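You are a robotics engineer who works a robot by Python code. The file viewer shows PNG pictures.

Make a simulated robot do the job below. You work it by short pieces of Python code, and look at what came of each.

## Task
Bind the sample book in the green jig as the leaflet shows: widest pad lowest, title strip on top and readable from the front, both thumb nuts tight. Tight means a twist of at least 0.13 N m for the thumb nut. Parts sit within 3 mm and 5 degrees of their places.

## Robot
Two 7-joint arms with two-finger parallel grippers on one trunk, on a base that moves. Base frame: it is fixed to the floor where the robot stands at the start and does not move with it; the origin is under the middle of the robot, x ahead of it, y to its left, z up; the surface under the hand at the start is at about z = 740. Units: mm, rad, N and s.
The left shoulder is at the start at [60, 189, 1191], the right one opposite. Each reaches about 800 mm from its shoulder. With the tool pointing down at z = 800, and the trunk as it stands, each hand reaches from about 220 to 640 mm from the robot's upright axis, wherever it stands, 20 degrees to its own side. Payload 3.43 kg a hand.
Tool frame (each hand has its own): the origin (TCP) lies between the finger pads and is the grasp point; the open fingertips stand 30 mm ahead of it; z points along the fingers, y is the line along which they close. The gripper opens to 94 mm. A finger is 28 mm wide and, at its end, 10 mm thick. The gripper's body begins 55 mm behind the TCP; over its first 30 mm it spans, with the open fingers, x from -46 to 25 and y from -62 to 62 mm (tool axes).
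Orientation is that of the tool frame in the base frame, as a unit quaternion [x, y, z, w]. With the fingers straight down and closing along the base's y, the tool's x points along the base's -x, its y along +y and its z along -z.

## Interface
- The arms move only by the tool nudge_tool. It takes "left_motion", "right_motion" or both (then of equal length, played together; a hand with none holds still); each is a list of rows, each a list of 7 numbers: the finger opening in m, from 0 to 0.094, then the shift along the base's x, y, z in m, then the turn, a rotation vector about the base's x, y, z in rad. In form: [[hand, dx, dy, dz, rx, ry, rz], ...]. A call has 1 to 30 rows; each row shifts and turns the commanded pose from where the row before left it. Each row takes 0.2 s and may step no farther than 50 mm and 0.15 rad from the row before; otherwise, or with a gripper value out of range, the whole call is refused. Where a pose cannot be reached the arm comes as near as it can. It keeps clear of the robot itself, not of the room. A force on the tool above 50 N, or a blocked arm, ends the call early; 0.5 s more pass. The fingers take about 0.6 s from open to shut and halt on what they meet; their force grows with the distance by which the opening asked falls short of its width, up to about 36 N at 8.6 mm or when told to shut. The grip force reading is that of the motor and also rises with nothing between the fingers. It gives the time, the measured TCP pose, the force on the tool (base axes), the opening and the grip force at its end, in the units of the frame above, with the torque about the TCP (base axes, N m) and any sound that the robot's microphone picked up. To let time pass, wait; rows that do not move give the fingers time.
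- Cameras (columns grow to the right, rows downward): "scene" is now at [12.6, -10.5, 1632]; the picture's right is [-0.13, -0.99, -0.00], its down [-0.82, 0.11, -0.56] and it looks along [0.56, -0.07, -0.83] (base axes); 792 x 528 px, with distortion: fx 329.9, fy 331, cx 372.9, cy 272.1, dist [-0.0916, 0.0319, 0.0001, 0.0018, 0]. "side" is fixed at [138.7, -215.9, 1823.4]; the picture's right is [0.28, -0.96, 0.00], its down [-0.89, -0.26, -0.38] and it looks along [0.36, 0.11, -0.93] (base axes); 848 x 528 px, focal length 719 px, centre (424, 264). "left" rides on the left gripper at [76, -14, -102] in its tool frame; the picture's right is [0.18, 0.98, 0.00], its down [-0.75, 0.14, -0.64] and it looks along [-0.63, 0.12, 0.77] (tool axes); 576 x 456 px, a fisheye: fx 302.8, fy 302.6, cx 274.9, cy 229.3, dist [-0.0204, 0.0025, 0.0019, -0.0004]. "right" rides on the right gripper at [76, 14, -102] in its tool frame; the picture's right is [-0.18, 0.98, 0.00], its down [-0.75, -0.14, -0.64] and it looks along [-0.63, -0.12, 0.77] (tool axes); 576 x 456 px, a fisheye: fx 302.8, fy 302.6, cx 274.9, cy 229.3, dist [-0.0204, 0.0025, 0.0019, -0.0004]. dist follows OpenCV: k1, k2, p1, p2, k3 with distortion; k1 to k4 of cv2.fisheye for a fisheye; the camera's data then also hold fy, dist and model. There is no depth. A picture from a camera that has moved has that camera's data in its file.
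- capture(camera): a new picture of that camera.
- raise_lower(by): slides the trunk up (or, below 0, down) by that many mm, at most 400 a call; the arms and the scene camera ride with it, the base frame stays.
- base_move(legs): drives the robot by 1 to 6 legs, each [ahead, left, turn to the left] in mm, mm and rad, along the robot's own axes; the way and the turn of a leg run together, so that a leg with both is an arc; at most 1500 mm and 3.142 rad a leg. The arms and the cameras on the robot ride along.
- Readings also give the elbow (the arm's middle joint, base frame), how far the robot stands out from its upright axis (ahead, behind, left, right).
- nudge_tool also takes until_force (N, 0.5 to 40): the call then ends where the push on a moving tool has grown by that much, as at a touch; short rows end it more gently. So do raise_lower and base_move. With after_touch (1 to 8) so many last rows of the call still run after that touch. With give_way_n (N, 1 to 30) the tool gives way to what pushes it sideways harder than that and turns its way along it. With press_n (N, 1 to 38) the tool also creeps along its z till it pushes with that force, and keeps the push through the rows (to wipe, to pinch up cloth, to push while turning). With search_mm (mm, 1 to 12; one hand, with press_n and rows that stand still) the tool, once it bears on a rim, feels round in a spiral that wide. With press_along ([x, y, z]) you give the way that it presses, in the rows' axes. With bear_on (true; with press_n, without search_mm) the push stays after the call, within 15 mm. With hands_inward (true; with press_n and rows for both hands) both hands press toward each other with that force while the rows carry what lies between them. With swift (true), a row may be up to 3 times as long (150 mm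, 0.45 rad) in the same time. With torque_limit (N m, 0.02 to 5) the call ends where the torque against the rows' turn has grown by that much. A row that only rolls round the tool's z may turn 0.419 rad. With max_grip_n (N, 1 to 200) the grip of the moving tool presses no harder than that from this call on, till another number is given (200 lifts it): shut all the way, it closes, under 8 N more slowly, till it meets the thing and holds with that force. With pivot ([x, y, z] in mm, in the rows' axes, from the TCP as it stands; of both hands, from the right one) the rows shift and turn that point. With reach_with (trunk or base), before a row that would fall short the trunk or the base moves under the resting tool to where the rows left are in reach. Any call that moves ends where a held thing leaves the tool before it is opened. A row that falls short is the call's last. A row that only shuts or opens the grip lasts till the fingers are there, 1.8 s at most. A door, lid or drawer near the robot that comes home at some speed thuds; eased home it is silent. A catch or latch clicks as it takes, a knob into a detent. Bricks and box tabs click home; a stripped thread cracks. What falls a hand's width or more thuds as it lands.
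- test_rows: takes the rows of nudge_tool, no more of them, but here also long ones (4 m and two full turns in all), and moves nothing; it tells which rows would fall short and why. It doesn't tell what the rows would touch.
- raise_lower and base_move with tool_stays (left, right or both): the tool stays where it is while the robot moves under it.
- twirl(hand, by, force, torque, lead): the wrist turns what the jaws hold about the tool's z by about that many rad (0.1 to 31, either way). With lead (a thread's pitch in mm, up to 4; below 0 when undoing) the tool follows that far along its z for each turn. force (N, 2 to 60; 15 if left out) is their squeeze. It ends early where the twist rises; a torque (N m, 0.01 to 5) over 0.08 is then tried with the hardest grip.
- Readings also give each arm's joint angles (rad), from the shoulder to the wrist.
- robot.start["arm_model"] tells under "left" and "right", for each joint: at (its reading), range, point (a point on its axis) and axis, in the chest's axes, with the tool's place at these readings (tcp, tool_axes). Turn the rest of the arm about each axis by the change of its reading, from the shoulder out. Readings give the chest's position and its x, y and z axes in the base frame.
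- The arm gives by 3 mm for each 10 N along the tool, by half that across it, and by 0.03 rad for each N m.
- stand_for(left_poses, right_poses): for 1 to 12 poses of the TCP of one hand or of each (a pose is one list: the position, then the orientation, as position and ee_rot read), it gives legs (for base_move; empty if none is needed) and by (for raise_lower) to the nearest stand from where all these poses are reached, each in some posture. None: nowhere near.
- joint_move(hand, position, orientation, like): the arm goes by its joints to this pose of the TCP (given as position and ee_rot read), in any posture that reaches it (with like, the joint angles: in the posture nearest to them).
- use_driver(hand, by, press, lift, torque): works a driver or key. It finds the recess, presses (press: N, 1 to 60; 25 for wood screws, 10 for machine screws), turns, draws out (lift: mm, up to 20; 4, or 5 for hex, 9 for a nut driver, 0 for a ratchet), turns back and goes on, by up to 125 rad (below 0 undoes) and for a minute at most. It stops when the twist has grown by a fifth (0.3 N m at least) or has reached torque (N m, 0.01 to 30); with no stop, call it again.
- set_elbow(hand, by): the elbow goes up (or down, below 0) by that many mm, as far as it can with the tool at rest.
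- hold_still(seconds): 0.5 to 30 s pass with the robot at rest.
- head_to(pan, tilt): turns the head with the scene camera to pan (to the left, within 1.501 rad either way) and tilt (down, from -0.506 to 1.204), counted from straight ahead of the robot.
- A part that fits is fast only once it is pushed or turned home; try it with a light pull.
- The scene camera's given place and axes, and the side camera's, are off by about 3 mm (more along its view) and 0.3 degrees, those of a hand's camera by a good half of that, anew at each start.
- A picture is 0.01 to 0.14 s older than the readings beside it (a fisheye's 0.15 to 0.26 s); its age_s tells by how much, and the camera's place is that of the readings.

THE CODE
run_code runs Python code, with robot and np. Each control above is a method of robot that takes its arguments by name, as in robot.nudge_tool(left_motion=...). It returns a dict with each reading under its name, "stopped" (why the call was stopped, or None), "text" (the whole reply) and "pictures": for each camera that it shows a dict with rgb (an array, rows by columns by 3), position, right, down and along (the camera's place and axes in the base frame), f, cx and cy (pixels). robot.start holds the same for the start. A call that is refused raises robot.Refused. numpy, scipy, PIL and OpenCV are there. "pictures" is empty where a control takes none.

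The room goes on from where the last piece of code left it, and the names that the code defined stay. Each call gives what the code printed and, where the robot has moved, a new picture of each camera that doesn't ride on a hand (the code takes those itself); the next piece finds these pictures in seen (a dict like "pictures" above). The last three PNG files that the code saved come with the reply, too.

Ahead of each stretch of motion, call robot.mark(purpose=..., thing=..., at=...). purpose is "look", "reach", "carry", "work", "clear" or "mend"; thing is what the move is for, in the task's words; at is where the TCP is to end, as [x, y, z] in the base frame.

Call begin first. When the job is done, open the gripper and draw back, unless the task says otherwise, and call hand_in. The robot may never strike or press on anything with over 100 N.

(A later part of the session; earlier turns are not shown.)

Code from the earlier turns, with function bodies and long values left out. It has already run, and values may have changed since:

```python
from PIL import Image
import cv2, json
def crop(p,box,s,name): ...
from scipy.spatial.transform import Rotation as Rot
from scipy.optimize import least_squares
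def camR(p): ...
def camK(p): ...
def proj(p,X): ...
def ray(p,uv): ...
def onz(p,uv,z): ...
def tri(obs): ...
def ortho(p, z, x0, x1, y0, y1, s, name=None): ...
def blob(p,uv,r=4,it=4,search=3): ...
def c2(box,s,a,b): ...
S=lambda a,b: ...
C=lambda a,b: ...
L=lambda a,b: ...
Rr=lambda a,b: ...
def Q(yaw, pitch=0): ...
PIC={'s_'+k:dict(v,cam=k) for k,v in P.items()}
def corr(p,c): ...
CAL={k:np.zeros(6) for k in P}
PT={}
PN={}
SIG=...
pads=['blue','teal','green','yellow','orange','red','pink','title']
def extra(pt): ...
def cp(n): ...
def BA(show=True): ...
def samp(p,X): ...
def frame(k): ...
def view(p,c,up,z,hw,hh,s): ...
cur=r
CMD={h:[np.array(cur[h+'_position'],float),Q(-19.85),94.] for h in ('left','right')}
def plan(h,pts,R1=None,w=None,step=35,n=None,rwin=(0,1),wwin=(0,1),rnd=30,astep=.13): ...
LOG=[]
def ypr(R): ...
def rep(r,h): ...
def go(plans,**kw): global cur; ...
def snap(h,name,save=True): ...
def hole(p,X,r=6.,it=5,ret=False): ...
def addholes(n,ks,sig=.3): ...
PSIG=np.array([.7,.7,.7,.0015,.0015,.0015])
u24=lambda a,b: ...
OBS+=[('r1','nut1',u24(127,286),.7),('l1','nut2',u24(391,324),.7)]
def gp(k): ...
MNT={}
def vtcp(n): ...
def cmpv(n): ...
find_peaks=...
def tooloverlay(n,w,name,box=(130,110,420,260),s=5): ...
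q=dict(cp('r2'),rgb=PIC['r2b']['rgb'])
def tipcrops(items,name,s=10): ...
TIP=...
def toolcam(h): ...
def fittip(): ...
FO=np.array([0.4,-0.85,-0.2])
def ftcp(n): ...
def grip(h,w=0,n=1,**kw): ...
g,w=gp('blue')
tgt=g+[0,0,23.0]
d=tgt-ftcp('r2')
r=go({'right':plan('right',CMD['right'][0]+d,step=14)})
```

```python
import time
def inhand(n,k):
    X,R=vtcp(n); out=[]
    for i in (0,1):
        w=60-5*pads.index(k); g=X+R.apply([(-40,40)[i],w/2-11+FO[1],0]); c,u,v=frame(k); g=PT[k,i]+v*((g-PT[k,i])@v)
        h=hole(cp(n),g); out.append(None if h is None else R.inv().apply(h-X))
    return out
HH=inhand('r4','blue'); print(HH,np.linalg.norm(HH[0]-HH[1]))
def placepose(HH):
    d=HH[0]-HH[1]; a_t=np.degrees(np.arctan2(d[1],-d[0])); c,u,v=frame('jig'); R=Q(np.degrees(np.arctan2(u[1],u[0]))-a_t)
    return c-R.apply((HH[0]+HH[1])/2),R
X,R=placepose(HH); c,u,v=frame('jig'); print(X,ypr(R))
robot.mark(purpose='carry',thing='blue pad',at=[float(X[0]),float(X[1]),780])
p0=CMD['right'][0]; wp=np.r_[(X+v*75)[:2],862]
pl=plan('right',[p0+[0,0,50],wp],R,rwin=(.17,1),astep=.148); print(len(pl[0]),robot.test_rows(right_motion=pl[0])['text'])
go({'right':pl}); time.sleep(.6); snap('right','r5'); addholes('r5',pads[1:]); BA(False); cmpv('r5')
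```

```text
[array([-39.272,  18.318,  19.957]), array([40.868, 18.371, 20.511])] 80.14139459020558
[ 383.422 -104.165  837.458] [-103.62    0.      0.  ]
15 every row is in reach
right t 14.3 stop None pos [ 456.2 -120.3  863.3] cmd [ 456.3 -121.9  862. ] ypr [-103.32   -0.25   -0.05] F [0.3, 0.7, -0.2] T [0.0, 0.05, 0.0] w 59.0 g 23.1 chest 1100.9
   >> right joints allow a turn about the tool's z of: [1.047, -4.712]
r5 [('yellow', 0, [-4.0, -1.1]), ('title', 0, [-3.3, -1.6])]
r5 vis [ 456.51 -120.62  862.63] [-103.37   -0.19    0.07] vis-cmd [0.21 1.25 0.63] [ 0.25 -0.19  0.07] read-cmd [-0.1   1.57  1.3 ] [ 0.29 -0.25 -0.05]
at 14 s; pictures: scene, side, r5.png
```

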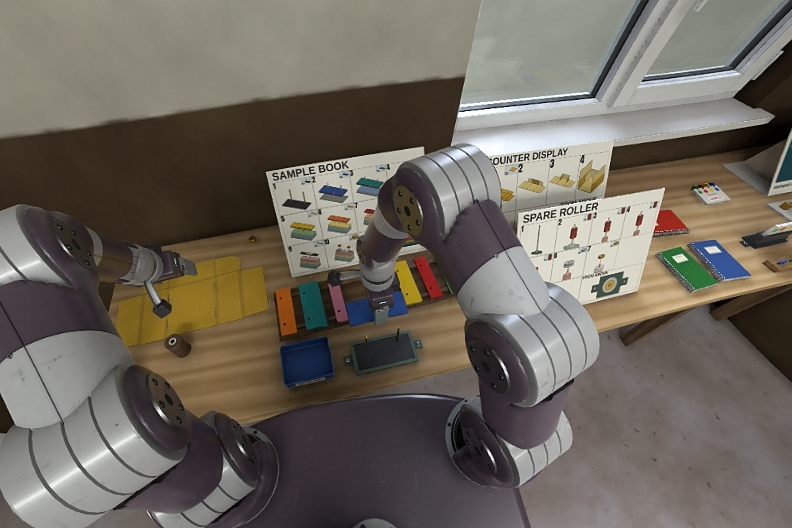

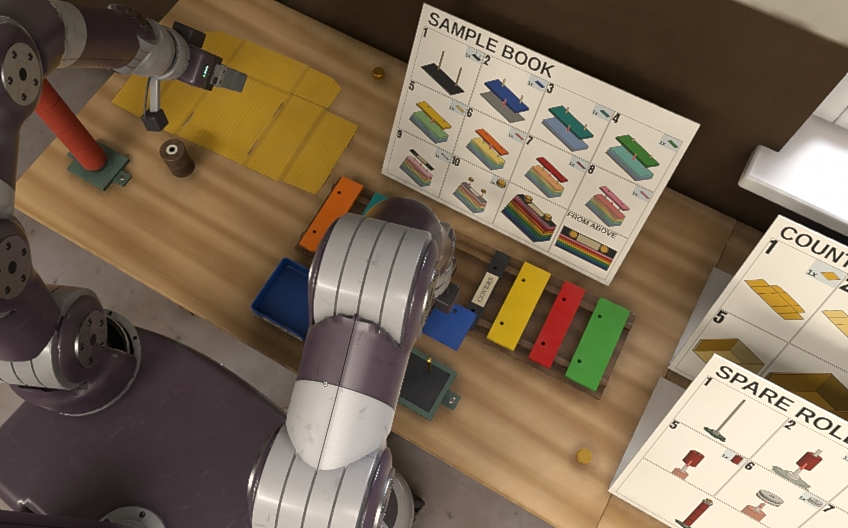

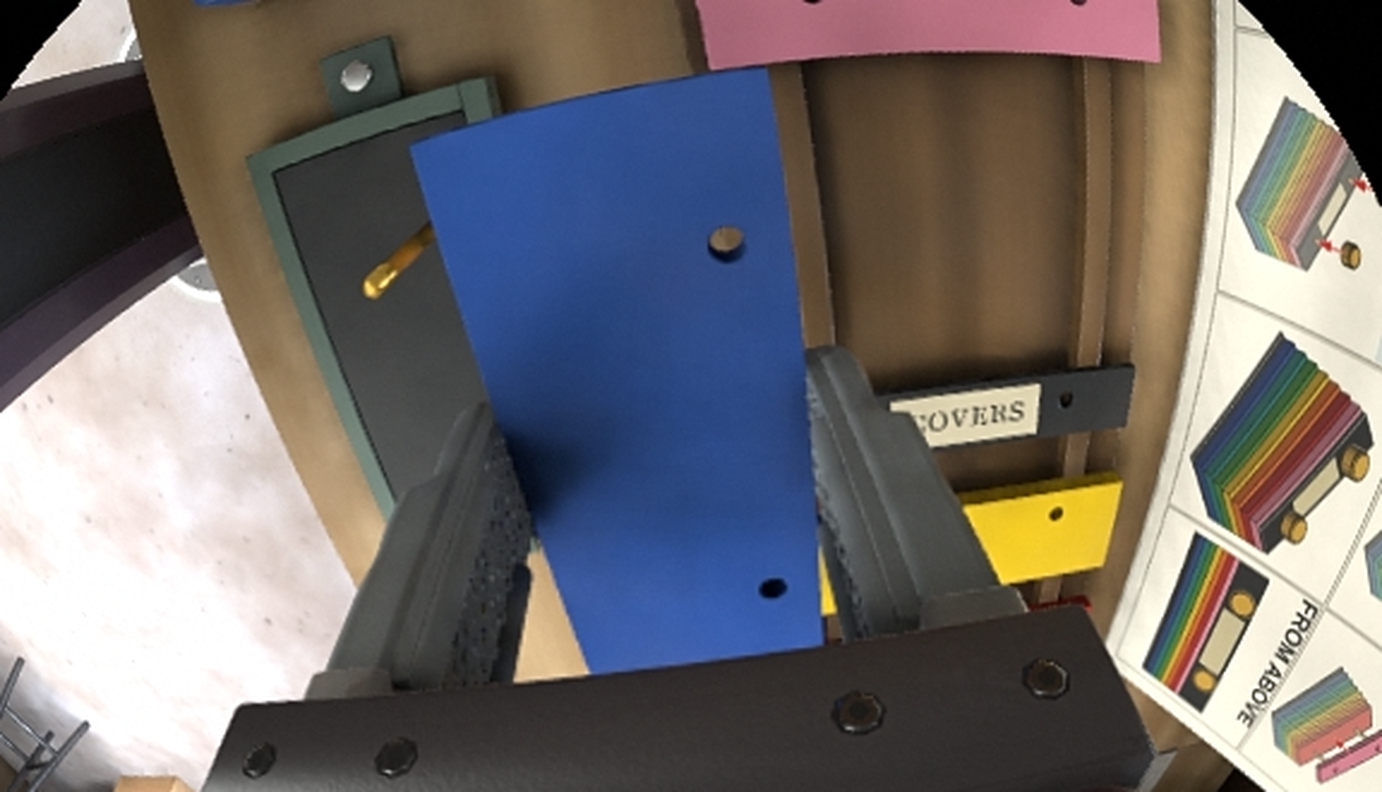

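```python
c,u,v=frame('jig'); cc=c-21.3*v
JIG=np.array([cc[0],cc[1],np.arctan2(u[1],u[0]),749.8,74.9,37.0])
def jaxes(J): 
    u=np.array([np.cos(J[2]),np.sin(J[2]),0]); return np.array([J[0],J[1],J[3]]),u,np.cross([0,0,1],u)
def jedges(J):
    c,u,v=jaxes(J); return [(c+v*J[5],u,v,J[4]),(c-v*J[5],u,-v,J[4]),(c+u*J[4],v,u,J[5]),(c-u*J[4],v,-u,J[5])]
EOBS={}
def rimobs(n,rng=5):
    p=cp(n); out=[]; ts=np.arange(-14,14.01,.1); Hh,Ww=p['rgb'].shape[:2]
    for e,(o,a,nr,hl) in enumerate(jedges(JIG)):
        for s in np.arange(-hl+9,hl-8,4.):
            X=o+a*s; uv=proj(p,[X-nr*8,X+nr*8])
            if uv.min()<2 or uv[:,0].max()>Ww-3 or uv[:,1].max()>Hh-3: continue
            pr=samp(p,X+ts[:,None,None]*nr+np.linspace(-1.5,1.5,5)[None,:,None]*a).mean(1)
            gn=(pr[:,1]-pr[:,0])/(pr[:,1]+10)*(pr[:,1]>pr[:,2]); gs=np.convolve(np.clip(gn,0,.25),np.ones(70)/70,'same'); gs[abs(ts)>rng]=-1; i0=gs.argmax()
            if gs[i0]<.06: continue
            ref=pr[i0-10:i0+11].mean(0); ed=[]
            if not(1.08<ref[1]/ref[0]<1.7): continue
            for sg in (-1,1):
                idx=i0+sg*np.arange(15,66); d=np.linalg.norm(pr[idx]-ref,axis=1); g=np.gradient(d)
                pk=find_peaks(g,height=max(.5,g.max()*.6))[0]
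                if len(pk)==0: break
                j=pk[0]; lo,hi=max(0,j-8),min(len(g),j+9); wv=np.clip(g[lo:hi]-.3*g[j],0,None); ed.append((ts[idx][lo:hi]*wv).sum()/wv.sum())
            if len(ed)==2 and abs(ed[1]-ed[0]-8)<.8: out.append((e,proj(p,X+nr*np.mean(ed))[0],np.mean(ed),ed[1]-ed[0]))
    EOBS[n]=out
    print(n,'rim',[(e,len([o for o in out if o[0]==e]),np.round(np.mean([o[2:] for o in out if o[0]==e],0),2).tolist()) for e in range(4) if any(o[0]==e for o in out)])
for n in ('s_side','s_left','r1','r5'): rimobs(n)
def postview(n,k,z0=795,z1=832,s=14):
    p=cp(n); X=PT[k].copy(); d=X-p['position']; d[2]=0; d/=np.linalg.norm(d); rt=np.cross(d,[0,0,1])
    uv=proj(p,X)[0].round().astype(int); b=(max(0,uv[0]-16),max(0,uv[1]-16)); print(n,k,b)
    im=cv2.resize(p['rgb'][b[1]:b[1]+32,b[0]:b[0]+32],None,fx=s,fy=s,interpolation=cv2.INTER_CUBIC)
    w=X-p['position']; w/=np.linalg.norm(w); e2=np.cross(w,rt)
    for a in np.linspace(0,2*np.pi,16,endpoint=False):
        q=(proj(p,X+2.5*(np.cos(a)*rt+np.sin(a)*e2))[0]-b+.5)*s-.5; cv2.circle(im,tuple(np.round(q).astype(int)),1,(255,0,0),-1)
    for z in range(-40,0,4):
        for sg in (-1,1):
            q=(proj(p,X+2.5*sg*rt+[0,0,z])[0]-b+.5)*s-.5; cv2.circle(im,tuple(np.round(q).astype(int)),1,(0,255,255),-1)
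    return im
Image.fromarray(np.vstack([np.hstack([postview('r1','PR'),postview('r1','PL'),postview('r5','PL')]),np.hstack([postview('s_left','PR'),postview('s_left','PL'),postview('s_right','PR')])])).save('a.png')
```

```text
s_side rim [(0, 17, [0.31, 7.93]), (1, 34, [0.4, 7.98]), (2, 5, [-0.45, 7.76]), (3, 5, [0.82, 7.74])]
s_left rim [(0, 12, [0.63, 7.97]), (1, 13, [0.01, 8.24]), (2, 6, [1.69, 7.84]), (3, 9, [-0.2, 7.57])]
r1 rim [(0, 33, [0.31, 8.09]), (2, 10, [-0.6, 7.51]), (3, 3, [1.66, 7.52])]
r5 rim [(1, 29, [-0.28, 7.77]), (3, 15, [4.09, 7.81])]
r1 PR (np.int64(327), np.int64(23))
r1 PL (np.int64(452), np.int64(23))
r5 PL (np.int64(138), np.int64(110))
s_left PR (np.int64(39), np.int64(32))
s_left PL (np.int64(88), np.int64(43))
s_right PR (np.int64(494), np.int64(137))
at 14 s; pictures: a.png
```

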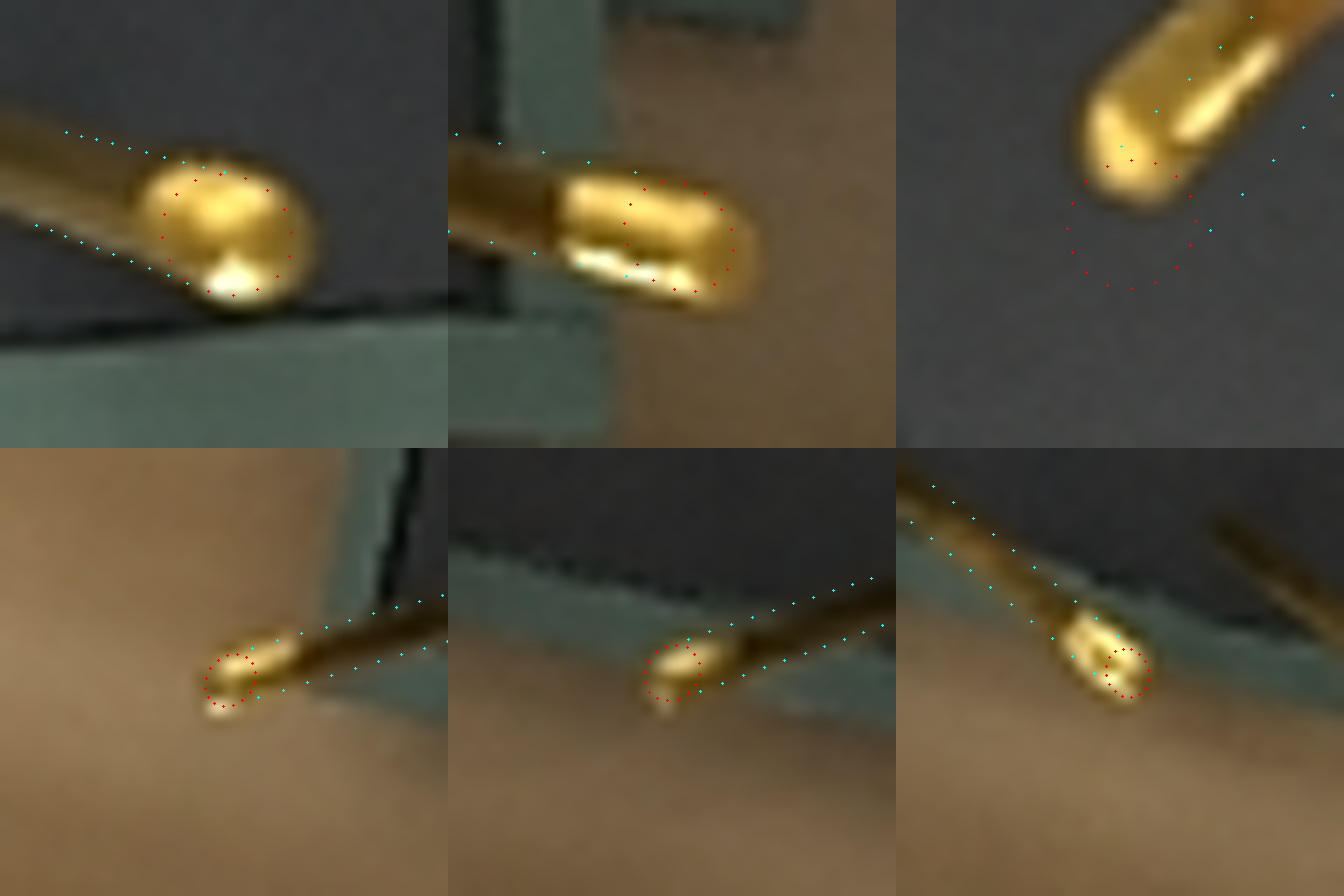

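```python
OBS[:]=[o for o in OBS if not(o[1] in('PL','PR') and o[0] in('s_left','s_right','s_scene','s_side'))]
for n,k,b,xy,sg in [('r1','PR',(327,23),(243,237),.3),('r1','PL',(452,23),(252,247),.3),('r5','PL',(138,110),(245,145),.3),('s_left','PR',(39,32),(222,238),.4),('s_left','PL',(88,43),(220,234),.4),('s_right','PR',(494,137),(234,228),.4)]:
    OBS.append((n,k,np.array(c2(b,14,*xy)),sg))
OBS+=[('s_side','PL',np.array(S(493,606)[1]),.6),('s_side','PR',np.array(S(662,697)[1]),.6)]
from scipy.sparse import lil_matrix
def rimres(q,n,J):
    l=EOBS.get(n)
    if not l: return np.zeros(0)
    X=onz(q,[o[1] for o in l],J[3]); E=jedges(J); es=np.array([o[0] for o in l])
    o=np.array([E[e][0] for e in es]); nr=np.array([E[e][2] for e in es]); cnt=np.array([(es==e).sum() for e in es])
    mmpx=np.linalg.norm(X-q['position'],axis=1)/q['f']
    return ((X-o)*nr).sum(1)/(mmpx*.2*np.sqrt(np.maximum(cnt/4,1)))
def BA(show=True):
    global JIG
    names=list(dict.fromkeys(o[1] for o in OBS)); pics=list(dict.fromkeys([o[0] for o in OBS]+list(EOBS))); cams=list(CAL)
    for n in names:
        if n not in PT: PT[n]=tri([(cp(o[0]),o[2]) for o in OBS if o[1]==n])[0]
    x=np.r_[np.concatenate([CAL[c] for c in cams]),np.concatenate([PN.get(p,np.zeros(6)) for p in pics]),np.concatenate([PT[n] for n in names]),JIG]
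    by={p:[o for o in OBS if o[0]==p] for p in pics}; a=6*len(cams); b=a+6*len(pics)
    def un(x): return dict(zip(cams,x[:a].reshape(-1,6))),dict(zip(pics,x[a:b].reshape(-1,6))),dict(zip(names,x[b:-6].reshape(-1,3))),x[-6:]
    def fp(x,p):
        cal,pn,pt,J=un(x); q=corr(PIC[p],cal[PIC[p]['cam']]+pn[p]); l=by[p]
        r=((proj(q,[pt[o[1]] for o in l])-[o[2] for o in l])/np.array([o[3] for o in l])[:,None]).ravel() if l else []
        return np.r_[r,rimres(q,p,J)]
    def f0(x):
        cal,pn,pt,J=un(x)
        return np.concatenate([cal[c]/SIG[c] for c in cams]+[pn[p]/PSIG*(10 if PIC[p]['cam']=='side' else 1) for p in pics]+[extra(pt)])
    for it in range(4):
        A=np.eye(len(x))*1e-9; g=np.zeros(len(x))
        for p in [None]+pics:
            if p is None: f=f0; idx=np.arange(len(x))
            else:
                f=lambda x:fp(x,p); idx=np.r_[6*cams.index(PIC[p]['cam'])+np.arange(6),a+6*pics.index(p)+np.arange(6),[b+3*names.index(k)+i for k in set(o[1] for o in by[p]) for i in range(3)],len(x)-6+np.arange(6)].astype(int)
            r=f(x); Jm=np.zeros((len(r),len(idx)))
            for j,i in enumerate(idx):
                y=x.copy(); y[i]+=1e-5; Jm[:,j]=(f(y)-r)/1e-5
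            w=1/np.sqrt(1+(r/2)**2) if p else np.ones(len(r)); A[np.ix_(idx,idx)]+=Jm.T@(Jm*w[:,None]); g[idx]+=Jm.T@(w*r)
        x=x-np.linalg.solve(A,g)
    cal,pn,pt,JIG=un(x); CAL.update(cal);PN.update(pn);PT.update(pt)
    if show:
        for c in cams: print(c,CAL[c][:3],CAL[c][3:]*1000)
        for p in pics: print(p,PN[p][:3],PN[p][3:]*1000,'rms',np.sqrt(np.mean(fp(x,p)**2)).round(2))
        for n in names:
            if isinstance(n,str) or n[1]==0: print(n,PT[n])
        print(JIG,np.degrees(JIG[2])); c,u,v=jaxes(JIG); print([((PT[k]-c)@np.array([u,v,[0,0,1]]).T) for k in ('PL','PR')])
BA(False)
for n in ('s_side','s_left','r1','r5'): rimobs(n)
BA(); fittip()
for n in ('r1','r2','r3','r4','r5'): cmpv(n)
```

```text
s_side rim [(0, 18, [-0.06, 7.76]), (1, 34, [0.1, 7.93]), (2, 6, [0.08, 7.81]), (3, 7, [-0.32, 7.65])]
s_left rim [(0, 9, [-0.1, 7.8]), (1, 13, [0.03, 8.24]), (2, 5, [-0.05, 7.85]), (3, 9, [-0.21, 7.63])]
r1 rim [(0, 34, [0.01, 8.07]), (2, 9, [0.01, 7.48]), (3, 3, [0.02, 7.45])]
r5 rim [(1, 32, [-0.05, 7.78]), (3, 15, [0.08, 7.82])]
scene [-1.118 -0.852  3.798] [-2.118 -0.553 -2.784]
right [ 0.348 -0.968  0.553] [-2.204 -0.293  2.712]
left [ 1.776  1.145 -0.193] [-0.423  2.102 -1.4  ]
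side [-0.316 -2.582  2.701] [ 4.485  3.014 -4.14 ]
s_side [-0.    -0.001  0.001] [ 0.004  0.003 -0.004] rms 0.4
s_scene [-0.061 -0.046  0.074] [-0.191 -0.05  -0.251] rms 0.59
s_left [ 0.956  0.209 -0.143] [ 0.171  0.363 -0.526] rms 0.62
s_right [ 0.032  0.084 -0.163] [ 0.413  0.106 -0.887] rms 0.53
b_left [-0.696 -0.083  0.088] [-0.425  0.266  0.152] rms 0.35
b_right [-0.302  0.465  0.274] [ 0.873  1.219 -1.553] rms 0.45
r1 [ 0.203 -0.951  1.395] [ 0.42   1.531 -1.947] rms 0.4
l1 [0.041 0.068 0.04 ] [ 0.148 -0.104  0.024] rms 0.13
r2 [-1.011  0.328 -1.887] [-1.19   2.635 -1.516] rms 0.45
r3 [ 0.076  0.329 -0.169] [-0.373 -0.057 -0.739] rms 0.23
r4 [ 0.755 -0.645  0.761] [ 0.239 -0.387 -0.553] rms 0.26
r5 [ 0.306  0.226 -0.167] [-0.933 -5.121  7.874] rms 0.66
('orange', 0) [637.495  80.004 760.507]
('teal', 0) [624.078  16.814 760.482]
('pink', 0) [608.001 -63.092 760.465]
('blue', 0) [ 597.057 -116.651  760.549]
('title', 0) [ 579.433 -201.192  756.439]
('yellow', 0) [ 570.078 -249.38   760.476]
('red', 0) [ 556.311 -317.542  760.475]
('green', 0) [ 544.401 -375.882  760.472]
PLb [410.897 -67.928 748.746]
PRb [ 391.699 -145.609  748.745]
nut1 [ 333.15  -395.888  748.865]
nut2 [892.489  92.078 752.477]
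PR [ 391.7   -145.607  817.992]
PL [410.899 -67.933 817.999]
[ 380.387 -101.194   -1.818  750.141   75.159   37.286] -104.1545928987397
[array([-39.713,  21.452,  67.858]), array([40.298, 21.83 , 67.851])]
[ 2.388  0.243 -3.134] [-0.2 -1.5  1.5  2.5 -0.3 -1.4  1.2  2.4  0.2 -1.   1.   2.2 -0.3 -0.7  0.1  1.3 -0.8 -0.5  0.   0.9 -0.4  0.2  0.2  1.4]
[ 0.729 -0.112  0.162  1.109] [ 0.6 -1.   1.1  1.  -0.7 -0.6  0.3  1.  -0.6 -0.2  0.   0.9 -1.   0.1 -0.2 -0.3 -0.1  0.1  0.3 -0.8  0.8  0.8  0.6 -0.2]
r1 vis [ 439.35 -207.33  884.81] [-14.    -0.06   0.05] vis-cmd [-0.65  2.67 -0.19] [ 0.   -0.06  0.05] read-cmd [-0.4  2.   1.1] [ 0.11 -0.11  0.01]
r2 vis [ 552.57 -128.17  821.22] [-11.62   0.35   0.02] vis-cmd [-1.81 -0.25  3.22] [-0.17  0.35  0.02] read-cmd [-0.38  1.41  2.2 ] [-0.03  0.35  0.08]
r3 vis [ 555.36 -124.94  782.33] [-11.59   0.23   0.16] vis-cmd [-1.29  2.18  1.93] [-0.14  0.23  0.16] read-cmd [-1.85  1.32  2.8 ] [0.09 0.24 0.09]
r4 vis [ 555.76 -125.27  780.8 ] [-11.59   0.32   0.01] vis-cmd [-0.88  1.85  0.4 ] [-0.14  0.32  0.01] read-cmd [-1.05  1.32  1.8 ] [ 0.09  0.34 -0.03]
r5 vis [ 456.87 -121.09  862.77] [-102.87   -0.12   -0.01] vis-cmd [0.57 0.79 0.77] [ 0.75 -0.12 -0.01] read-cmd [-0.1   1.57  1.3 ] [ 0.29 -0.25 -0.05]
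at 14 s; pictures: none, as the robot has not moved
```

```python
p=snap('right','r5b',False); print(p['position'],PIC['r5']['position'],p['along'],PIC['r5']['along'],p['age_s'])
PN['r5b']=PN['r5'].copy(); addholes('r5b',pads[1:]); rimobs('r5b')
print(np.abs(cv2.GaussianBlur(p['rgb'].astype(float)-PIC['r5']['rgb'],(0,0),1)).max())
def FK(rd,h):
    m=robot.start['arm_model'][h]; X=np.array(m['tcp']); R=np.array(m['tool_axes']).T; q=np.array(rd[h+'_joint angles'])-m['at']
    for i in range(6,-1,-1):
        ax=np.array(m['axis'][i]); M=Rot.from_rotvec(ax/np.linalg.norm(ax)*q[i]).as_matrix(); X=M@(X-m['point'][i])+m['point'][i]; R=M@R
    C_=np.array(rd['chest axes']).T
    return C_@X+rd['chest position'],Rot.from_matrix(C_@R)
for l in LOG:
    if l[0]=='right':
        X,R=FK(l[3],'right'); print(X-l[1],ypr(R)-ypr(l[2]),l[3]['chest position'],l[3]['right_joint angles'])
```

```text
[486.8 -49.4 964.8] [486.8 -49.4 964.8] [-0.26  -0.59  -0.764] [-0.26  -0.59  -0.764] 0.23
r5b [('yellow', 0, [-0.6, -0.3]), ('title', 0, [-0.3, -0.5])]
r5b rim [(1, 33, [0.01, 7.79]), (3, 15, [0.07, 7.82])]
4.333132439378702
[-0.677  2.111  1.697] [ 0.199 -0.296 -0.032] [114.9, 70.5, 1099.8] [-0.105, 0.314, 0.593, 1.796, 0.002, 0.433, -0.002]
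[-1.956  0.564  1.781] [-0.03   0.218  0.024] [115.4, 70.8, 1099.8] [-0.342, 0.764, 0.473, 1.335, 0.005, 0.572, 0.192]
[-1.865  2.412  3.063] [0.035 0.065 0.102] [115.2, 71.1, 1100.9] [-0.347, 0.864, 0.483, 1.272, 0.007, 0.522, 0.194]
[-3.003  1.453  2.214] [-0.061  0.374 -0.107] [115.2, 71.1, 1100.9] [-0.346, 0.867, 0.482, 1.271, 0.002, 0.527, 0.199]
[-2.493  2.112  2.382] [ 0.275 -0.255 -0.016] [114.7, 71.1, 1100.9] [-0.365, 0.38, 0.62, 1.744, -0.007, 0.398, 1.829]
at 14 s; pictures: none, as the robot has not moved
```

```python
OBS[:]=[o for o in OBS if o[0]!='r5b']; EOBS.pop('r5b')
PSIG=np.array([.8,.8,.8,.002,.004,.004])
BA(); 
for n in ('r1','r2','r3','r4','r5'): cmpv(n)
HH=inhand('r4','blue'); print(HH)
def aim(n,HH,gap,th=7.9):
    X,R=placepose(HH); X=X+[0,0,2.5+gap+th]; Xv,Rv=vtcp(n)
    return X-Xv,ypr(R)[0]-ypr(Rv)[0]
d,dy=aim('r5',HH,5); print(d,dy)
def Rz(a): return Rot.from_euler('z',a,degrees=True)
go({'right':plan('right',CMD['right'][0]+d,Rz(dy)*CMD['right'][1],step=25)}); time.sleep(.6); snap('right','r6'); addholes('r6',pads[1:]); rimobs('r6')
crop(PIC['r6'],(283,82,323,122),16,'a.png')
```

```text
scene [-0.913 -0.805  4.134] [-2.165 -0.462 -1.472]
right [ 0.047 -0.836  0.563] [-1.617 -0.69   2.875]
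left [ 0.738  1.21  -0.605] [-0.579  0.105 -0.557]
side [-0.398 -1.531  3.08 ] [ 3.573  2.56  -3.014]
s_side [-0.    -0.001  0.001] [ 0.006  0.016 -0.019] rms 0.36
s_scene [-0.065 -0.057  0.106] [-0.346 -0.296 -0.942] rms 0.58
s_left [ 0.656  0.206 -0.462] [-0.135  0.05  -0.697] rms 0.58
s_right [ 0.058 -0.008 -0.202] [ 0.16   0.6   -1.436] rms 0.51
b_left [-0.535 -0.     0.362] [-0.309  0.71  -0.399] rms 0.33
b_right [-0.13   0.178  0.058] [ 0.664  2.365 -2.75 ] rms 0.34
r1 [ 0.184 -0.901  1.407] [ 0.435  1.863 -1.626] rms 0.34
l1 [0.042 0.062 0.038] [ 0.186 -0.574  0.106] rms 0.1
r2 [-0.862  0.448 -1.852] [-1.604  3.748 -0.984] rms 0.32
r3 [-0.016  0.416 -0.033] [-0.595 -0.277 -0.422] rms 0.26
r4 [ 0.651 -0.61   0.895] [ 0.387 -0.711 -0.273] rms 0.27
r5 [ 0.126  0.291 -0.216] [-0.165 -8.814 12.603] rms 0.33
('orange', 0) [637.457  79.583 760.586]
('teal', 0) [624.105  16.42  760.583]
('pink', 0) [608.09  -63.458 760.561]
('blue', 0) [ 597.188 -117.033  760.647]
('title', 0) [ 579.721 -201.448  756.434]
('yellow', 0) [ 570.365 -249.689  760.552]
('red', 0) [ 556.614 -317.908  760.56 ]
('green', 0) [ 544.745 -376.215  760.563]
PLb [410.735 -68.504 749.377]
PRb [ 391.691 -146.198  749.377]
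nut1 [ 333.378 -396.253  749.187]
nut2 [892.438  91.911 752.653]
PR [ 391.692 -146.196  818.606]
PL [410.736 -68.508 818.61 ]
[ 380.362 -101.867   -1.815  750.811   74.973   37.259] -104.01618812484321
[array([-39.722,  21.39 ,  67.799]), array([40.265, 21.728, 67.795])]
r1 vis [ 439.36 -207.4   884.84] [-13.99  -0.05   0.03] vis-cmd [-0.64  2.6  -0.16] [ 0.01 -0.05  0.03] read-cmd [-0.4  2.   1.1] [ 0.11 -0.11  0.01]
r2 vis [ 552.64 -128.19  821.24] [-11.64   0.38  -0.04] vis-cmd [-1.74 -0.28  3.24] [-0.19  0.38 -0.04] read-cmd [-0.38  1.41  2.2 ] [-0.03  0.35  0.08]
r3 vis [ 555.46 -125.05  782.26] [-11.57   0.24   0.16] vis-cmd [-1.19  2.07  1.86] [-0.12  0.24  0.16] read-cmd [-1.85  1.32  2.8 ] [0.09 0.24 0.09]
r4 vis [ 555.86 -125.38  780.73] [-11.56   0.31   0.01] vis-cmd [-0.79  1.74  0.34] [-0.11  0.31  0.01] read-cmd [-1.05  1.32  1.8 ] [ 0.09  0.34 -0.03]
r5 vis [ 457.08 -121.27  862.91] [-102.53   -0.16   -0.03] vis-cmd [0.78 0.6  0.91] [ 1.09 -0.16 -0.03] read-cmd [-0.1   1.57  1.3 ] [ 0.29 -0.25 -0.05]
[array([-38.891,  18.654,  19.88 ]), array([41.29 , 18.586, 20.433])]
[-74.231  17.206  -8.743] -1.2942473081430137
right t 15.8 stop None pos [ 382.2 -104.1  855.5] cmd [ 382.1 -104.7  853.3] ypr [-104.7     0.16   -0.02] F [0.3, 0.4, -0.9] T [0.03, 0.01, 0.01] w 59.0 g 22.5 chest 1100.6
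   >> right joints allow a turn about the tool's z of: [1.047, -4.887]
r6 [('green', 0, [-0.5, 2.0]), ('yellow', 0, [-0.8, 1.0]), ('yellow', 1, [-0.4, 0.6]), ('red', 0, [-0.7, 1.7]), ('title', 0, [-0.5, 0.8]), ('title', 1, [-0.4, 0.5])]
r6 rim [(3, 13, [-0.88, 7.87])]
at 16 s; pictures: scene, side, r6.png, a.png
```

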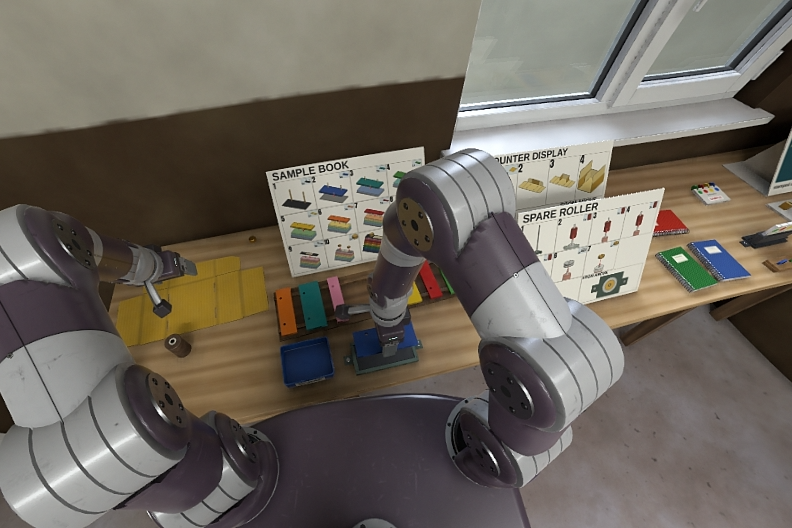

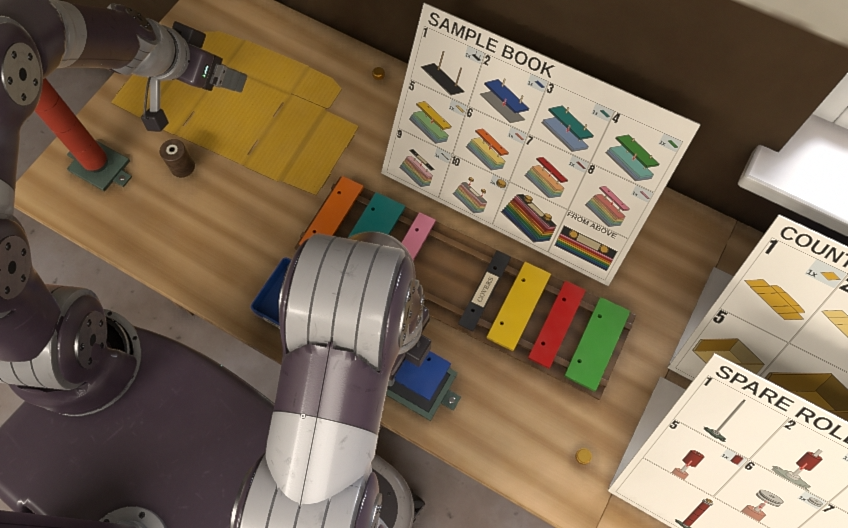

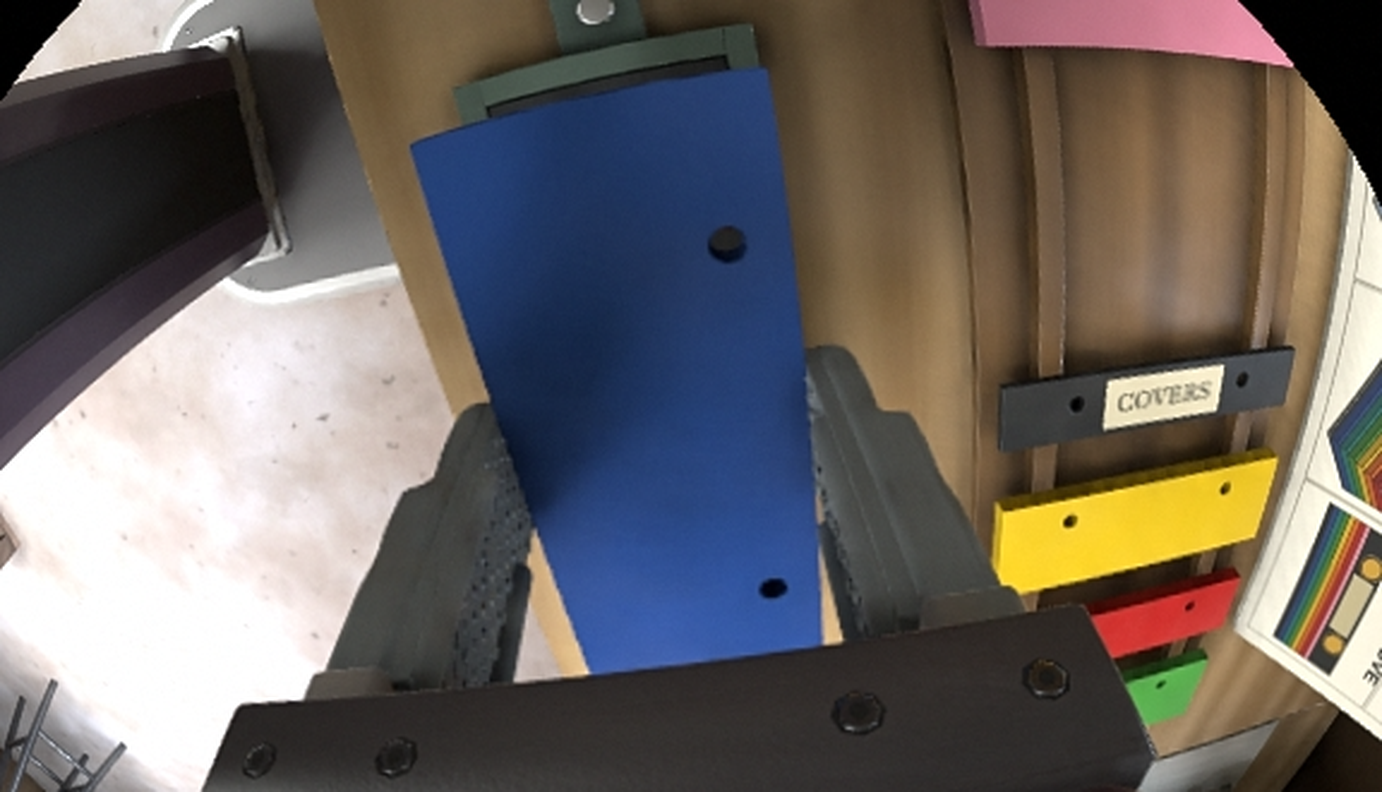

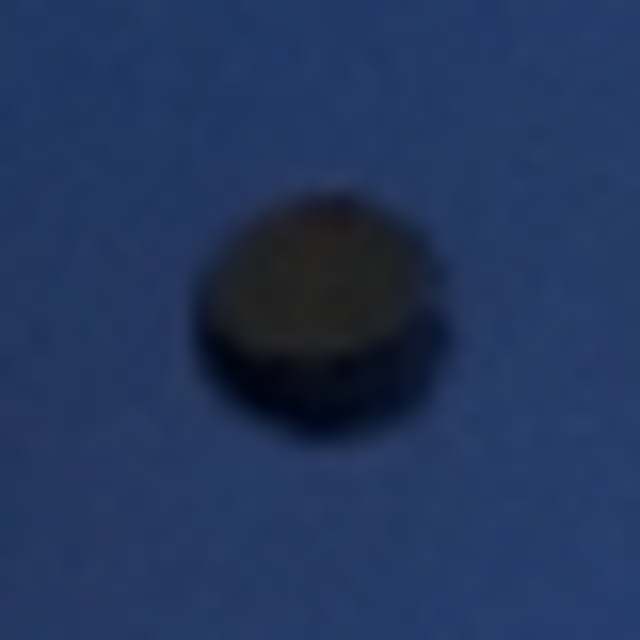

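```python
def rimends(n):
    p=cp(n); c,u,v=jaxes(JIG); ts=np.arange(-4,9.01,.1); got=[]
    off=np.mean([o[2] for o in EOBS[n] if o[0]==3]) if any(o[0]==3 for o in EOBS[n]) else 0
    for e,nr in ((0,v),(1,-v)):
        for s in (-2,0,2):
            X=c-u*(JIG[4]+s+off)+nr*JIG[5]; uv=proj(p,X+nr*9)[0]
            if uv.min()<2: continue
            pr=samp(p,X+ts[:,None,None]*nr+np.linspace(-.7,.7,3)[None,:,None]*u).mean(1); ref=pr[:40].mean(0)
            if not(1.08<ref[1]/ref[0]<1.7 and ref[1]>ref[2]): continue
            g=np.linalg.norm(np.gradient(pr,axis=0),axis=1); g[:45]=0; pk=find_peaks(g,height=max(.5,g.max()*.6))[0]
            if not len(pk): continue
            j=pk[0]; lo,hi=j-8,min(len(g),j+9); wv=np.clip(g[lo:hi]-.3*g[j],0,None); t=(ts[lo:hi]*wv).sum()/wv.sum()-3.92
            EOBS[n].append((e,proj(p,X+nr*t)[0],t,8)); got.append((e,round(t,2)))
    print(n,'ends',got)
def loc(n):
    l=[o for o in OBS if o[0]==n]; h=PIC[n]['cam']
    def f(x):
        q=corr(PIC[n],CAL[h]+x)
        r=((proj(q,[PT[o[1]] for o in l])-[o[2] for o in l])/np.array([o[3] for o in l])[:,None]).ravel() if l else []
        return np.r_[r,rimres(q,n,JIG),x/PSIG]
    s=least_squares(f,PN.get(n,np.zeros(6)),x_scale=PSIG,loss='soft_l1',f_scale=2); PN[n]=s.x; print(n,'loc',s.x[:3],s.x[3:]*1000,'rms',np.sqrt(np.mean(s.fun**2)).round(2))
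rimends('r6'); loc('r6'); cmpv('r6'); print(aim('r6',HH,5))
BA(); cmpv('r5'); cmpv('r6'); HH=inhand('r4','blue'); print(HH,aim('r6',HH,5))
def holeview(n,name):
    p=cp(n); uv=proj(p,PT['PL'])[0].round().astype(int); b=(uv[0]-20,uv[1]-14); s=16
    im=cv2.resize(np.clip(p['rgb'][b[1]:b[1]+40,b[0]:b[0]+40]*2.,0,255).astype(np.uint8),None,fx=s,fy=s,interpolation=cv2.INTER_CUBIC)
    for a in np.linspace(0,2*np.pi,20,endpoint=False):
        q=(proj(p,PT['PL']+2.5*np.array([np.cos(a),np.sin(a),0]))[0]-b+.5)*s-.5; cv2.circle(im,tuple(np.round(q).astype(int)),2,(0,255,255),-1)
    Image.fromarray(im).save(name)
holeview('r6','a.png')
```

```text
r6 ends [(0, np.float64(-0.51)), (0, np.float64(-0.54)), (0, np.float64(-0.42)), (1, np.float64(0.23)), (1, np.float64(-0.12)), (1, np.float64(0.25))]
r6 loc [-0.015 -0.101 -1.236] [ 0.015  1.21  -3.159] rms 0.56
r6 vis [ 381.42 -103.86  854.9 ] [-104.88    0.25   -0.03] vis-cmd [-0.65  0.81  1.64] [ 0.03  0.25 -0.03] read-cmd [0.13 0.57 2.24] [ 0.21  0.16 -0.02]
(array([ 1.431, -0.207, -0.732]), np.float64(1.0603568622059214))
scene [-0.859 -0.752  4.071] [-2.08  -0.501 -1.345]
right [-0.154 -0.891  0.292] [-1.402 -0.707  2.734]
left [ 0.573  1.026 -0.816] [-0.58  -0.02  -0.421]
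side [-0.284 -1.217  3.094] [ 3.499  2.629 -2.723]
s_side [-0.    -0.001  0.001] [ 0.006  0.017 -0.017] rms 0.36
s_scene [-0.061 -0.053  0.104] [-0.333 -0.321 -0.861] rms 0.58
s_left [ 0.633  0.16  -0.496] [-0.174 -0.104 -0.588] rms 0.57
s_right [ 0.082 -0.037 -0.169] [ 0.073  0.588 -1.088] rms 0.51
b_left [-0.55  -0.001  0.371] [-0.288  0.673 -0.286] rms 0.33
b_right [-0.136  0.163  0.073] [ 0.633  2.47  -2.503] rms 0.34
r1 [ 0.164 -0.957  1.519] [ 0.413  1.719 -1.246] rms 0.35
l1 [0.044 0.068 0.041] [ 0.205 -0.604  0.125] rms 0.11
r2 [-0.856  0.378 -1.762] [-1.636  3.633 -0.613] rms 0.32
r3 [-0.024  0.36   0.065] [-0.686 -0.442 -0.11 ] rms 0.27
r4 [ 0.646 -0.666  0.992] [ 0.306 -0.866  0.057] rms 0.29
r5 [0.102 0.467 0.129] [ 0.083 -9.234 13.115] rms 0.33
r6 [-0.013  0.095 -0.816] [ 0.19   0.874 -2.752] rms 0.49
('orange', 0) [637.141  79.475 760.671]
('teal', 0) [623.818  16.324 760.668]
('pink', 0) [607.828 -63.55  760.645]
('blue', 0) [ 596.941 -117.125  760.732]
('title', 0) [ 579.529 -201.491  756.556]
('yellow', 0) [ 570.153 -249.779  760.639]
('red', 0) [ 556.415 -317.989  760.639]
('green', 0) [ 544.549 -376.29   760.641]
PLb [410.477 -68.647 749.49 ]
PRb [ 391.449 -146.342  749.49 ]
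nut1 [ 333.218 -396.397  749.258]
nut2 [892.088  91.869 752.706]
PR [ 391.449 -146.34   818.676]
PL [410.479 -68.65  818.678]
[ 380.124 -102.042   -1.815  750.925   74.947   37.23 ] -103.99203003848773
[array([-39.74 ,  21.38 ,  67.753]), array([40.245, 21.699, 67.751])]
r5 vis [ 456.95 -121.63  862.78] [-102.49   -0.18   -0.03] vis-cmd [0.65 0.24 0.78] [ 1.13 -0.18 -0.03] read-cmd [-0.1   1.57  1.3 ] [ 0.29 -0.25 -0.05]
r6 vis [ 381.27 -104.27  854.71] [-104.85    0.24   -0.03] vis-cmd [-0.8   0.39  1.45] [ 0.06  0.24 -0.03] read-cmd [0.13 0.57 2.24] [ 0.21  0.16 -0.02]
[array([-38.665,  18.492,  19.673]), array([41.515, 18.431, 20.234])] (array([ 1.427, -0.2  , -0.681]), np.float64(1.0461848561840128))
at 16 s; pictures: a.png
```

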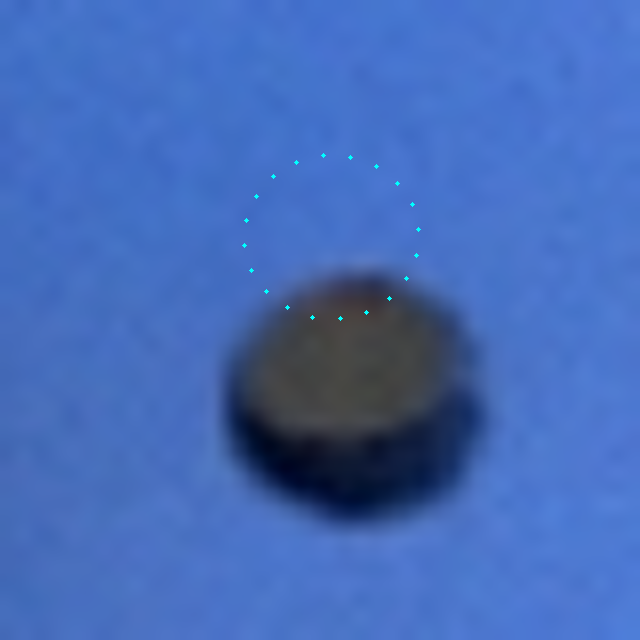

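```python
REST=pads[1:]
def look(n,save=False,wait=.5):
    time.sleep(wait); snap('right',n,save); addholes(n,REST); rimobs(n); rimends(n); loc(n); cmpv(n)
def err(n,HH):
    X,R=vtcp(n); c,u,v=frame('jig'); M=np.array([u,v,[0,0,1]])
    e=[M@(X+R.apply(HH[i]+[0,0,4])-PT[k]) for i,k in enumerate(('PR','PL'))]; print('hole-post (u,v,z) R',e[0].round(2),'L',e[1].round(2)); return e
go({'right':plan('right',CMD['right'][0]+[1.6,-.25,-5],Rz(.8)*CMD['right'][1],n=2)})
look('r7'); err('r7',HH); print(aim('r7',HH,0)); holeview('r7','a.png')
```

```text
right t 16.5 stop None pos [ 383.  -104.3  849.9] cmd [ 383.7 -104.9  848.3] ypr [-104.06    0.23   -0.11] F [0.1, 1.0, -0.2] T [0.0, -0.02, -0.01] w 59.0 g 22.8 chest 1100.6
   >> right joints allow a turn about the tool's z of: [1.047, -4.887]
r7 []
r7 rim [(3, 11, [1.95, 7.86])]
r7 ends [(0, np.float64(1.25)), (0, np.float64(1.27)), (0, np.float64(0.86)), (1, np.float64(-1.53)), (1, np.float64(-1.56)), (1, np.float64(-1.41))]
r7 loc [-0.26   1.993  0.614] [ 1.848  7.549 -4.679] rms 0.97
r7 vis [ 380.91 -103.92  850.63] [-104.61    0.2    -0.28] vis-cmd [-2.76  1.    2.38] [-0.49  0.2  -0.28] read-cmd [-0.67  0.62  1.64] [ 0.05  0.23 -0.11]
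hole-post (u,v,z) R [ 0.15 -2.52  8.06] L [-0.04 -1.41  7.78]
(array([ 1.787, -0.556, -1.602]), np.float64(0.7993134135573001))
at 17 s; pictures: scene, side, a.png
```

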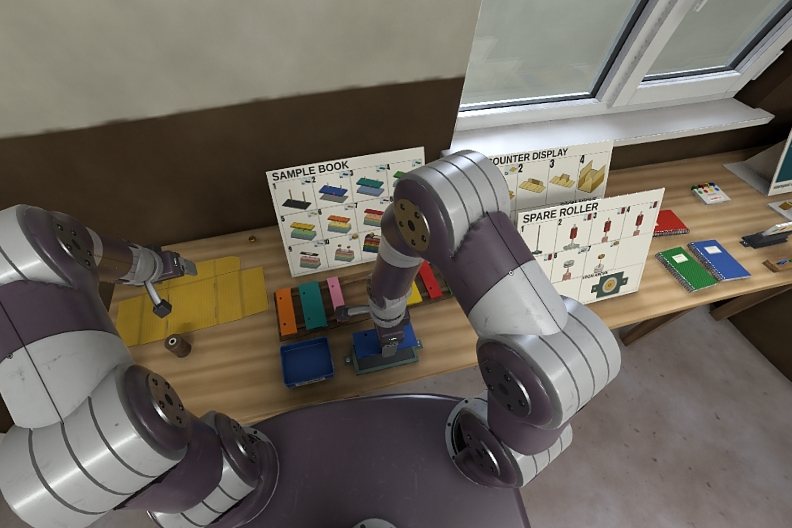

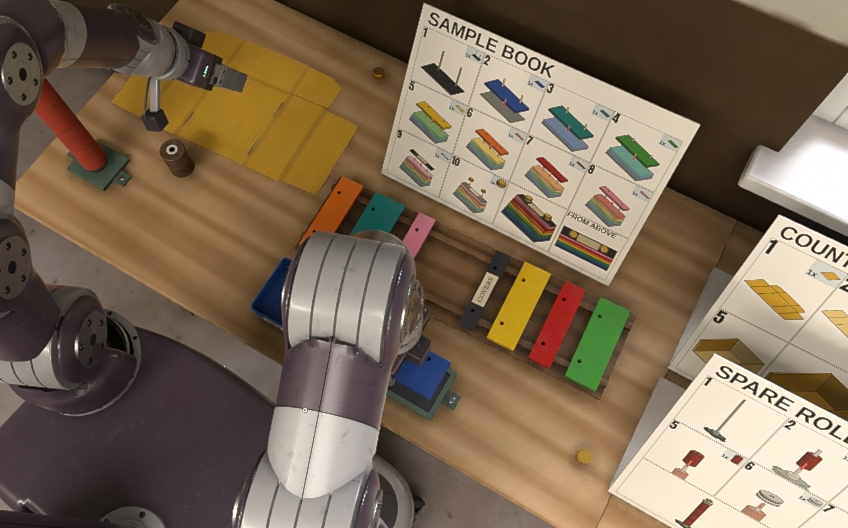

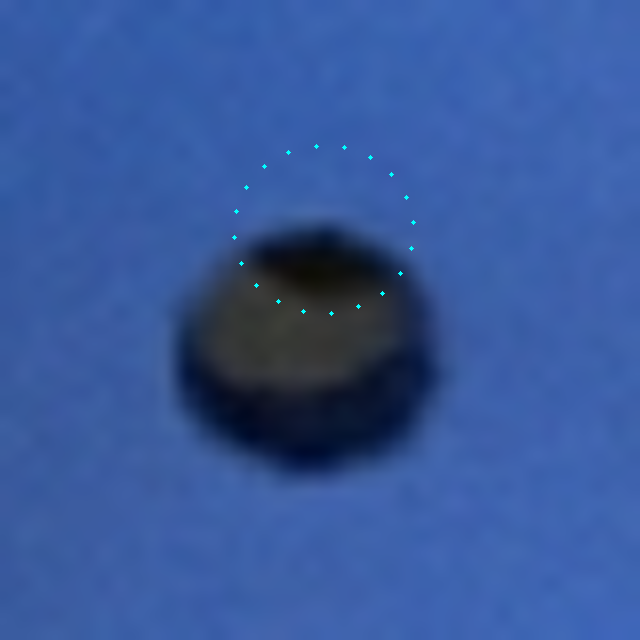

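```python
import io,contextlib
def findhole(p,X,R=8):
    a=np.arange(-R-6,R+6.01,.5); yy,xx=np.meshgrid(a,a,indexing='ij'); w=samp(p,X+np.dstack([xx,yy,0*xx])).max(2)
    k=np.arange(-6,6.01,.5); T=(np.hypot(*np.meshgrid(k,k))>3.1).astype(np.float32); T=cv2.GaussianBlur(T,(0,0),1)
    m=cv2.matchTemplate(w.astype(np.float32),T,cv2.TM_CCOEFF_NORMED); j,i=np.unravel_index(m.argmax(),m.shape)
    if m.max()<.6: return None
    return hole(p,X+[-R+i*.5,-R+j*.5,0])
def addholes(n,ks,sig=.3):
    OBS[:]=[o for o in OBS if not(o[0]==n and isinstance(o[1],tuple))]
    p=cp(n); got=[]
    for k in ks:
        for i in (0,1):
            uv=proj(p,PT[k,i])[0]
            if not(8<uv[0]<p['rgb'].shape[1]-8 and 8<uv[1]<p['rgb'].shape[0]-8): continue
            if PIC[n]['cam']=='right' and uv[1]>295-(uv[0]-100)*.12 and 90<uv[0]<470: continue
            X=findhole(p,PT[k,i])
            if X is not None:
                OBS.append((n,(k,i),proj(p,X)[0],sig)); got.append((k,i,(X-PT[k,i])[:2].round(1).tolist()))
    print(n,got)
def fit(n,rim=True):
    with contextlib.redirect_stdout(io.StringIO()):
        for _ in range(2):
            addholes(n,REST)
            if rim: rimobs(n); rimends(n)
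            loc(n)
    print(n,len([o for o in OBS if o[0]==n]),'holes, rim',[sum(o[0]==e for o in EOBS.get(n,[])) for e in range(4)],end=' '); loc(n); cmpv(n)
def look(n,save=False,wait=.5,rim=True):
    time.sleep(wait); snap('right',n,save); fit(n,rim)
fit('r7'); err('r7',HH); look('r7b',True); err('r7b',HH); print(aim('r7b',HH,0)); holeview('r7b','a.png')
for n in ('r5','r6','r7','r7b'):
    p=PIC[n]; Rt=Rot.from_matrix(camR(p).T@MNT['right'][1].T); print(n,ypr(Rt),p['position']-Rt.apply(MNT['right'][0]))
```

```text
r7 6 holes, rim [3, 3, 0, 12] r7 loc [-0.711  2.041  0.318] [ 2.778  6.395 -7.046] rms 0.86
r7 vis [ 380.67 -103.75  850.96] [-104.67    0.12   -0.15] vis-cmd [-3.    1.17  2.71] [-0.55  0.12 -0.15] read-cmd [-0.67  0.62  1.64] [ 0.05  0.23 -0.11]
hole-post (u,v,z) R [ 0.09 -2.79  8.48] L [-0.09 -1.58  8.09]
r7b 6 holes, rim [3, 3, 0, 11] r7b loc [-0.678  2.075  0.287] [ 2.821  6.548 -6.85 ] rms 0.89
r7b vis [ 380.68 -103.76  851.01] [-104.66    0.12   -0.17] vis-cmd [-2.99  1.16  2.75] [-0.55  0.12 -0.17] read-cmd [-0.67  0.62  1.64] [ 0.05  0.23 -0.11]
hole-post (u,v,z) R [ 0.11 -2.78  8.53] L [-0.08 -1.58  8.14]
(array([ 2.019, -0.712, -1.981]), np.float64(0.8577298147798871))
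r5 [-103.406   -0.186    0.048] [ 456.027 -120.753  862.566]
r6 [-104.7      0.259   -0.093] [ 381.182 -104.706  854.008]
r7 [-104.123    0.276   -0.101] [ 382.879 -102.495  849.687]
r7b [-104.123    0.276   -0.101] [ 382.879 -102.495  849.687]
at 17 s; pictures: r7b.png, a.png
```

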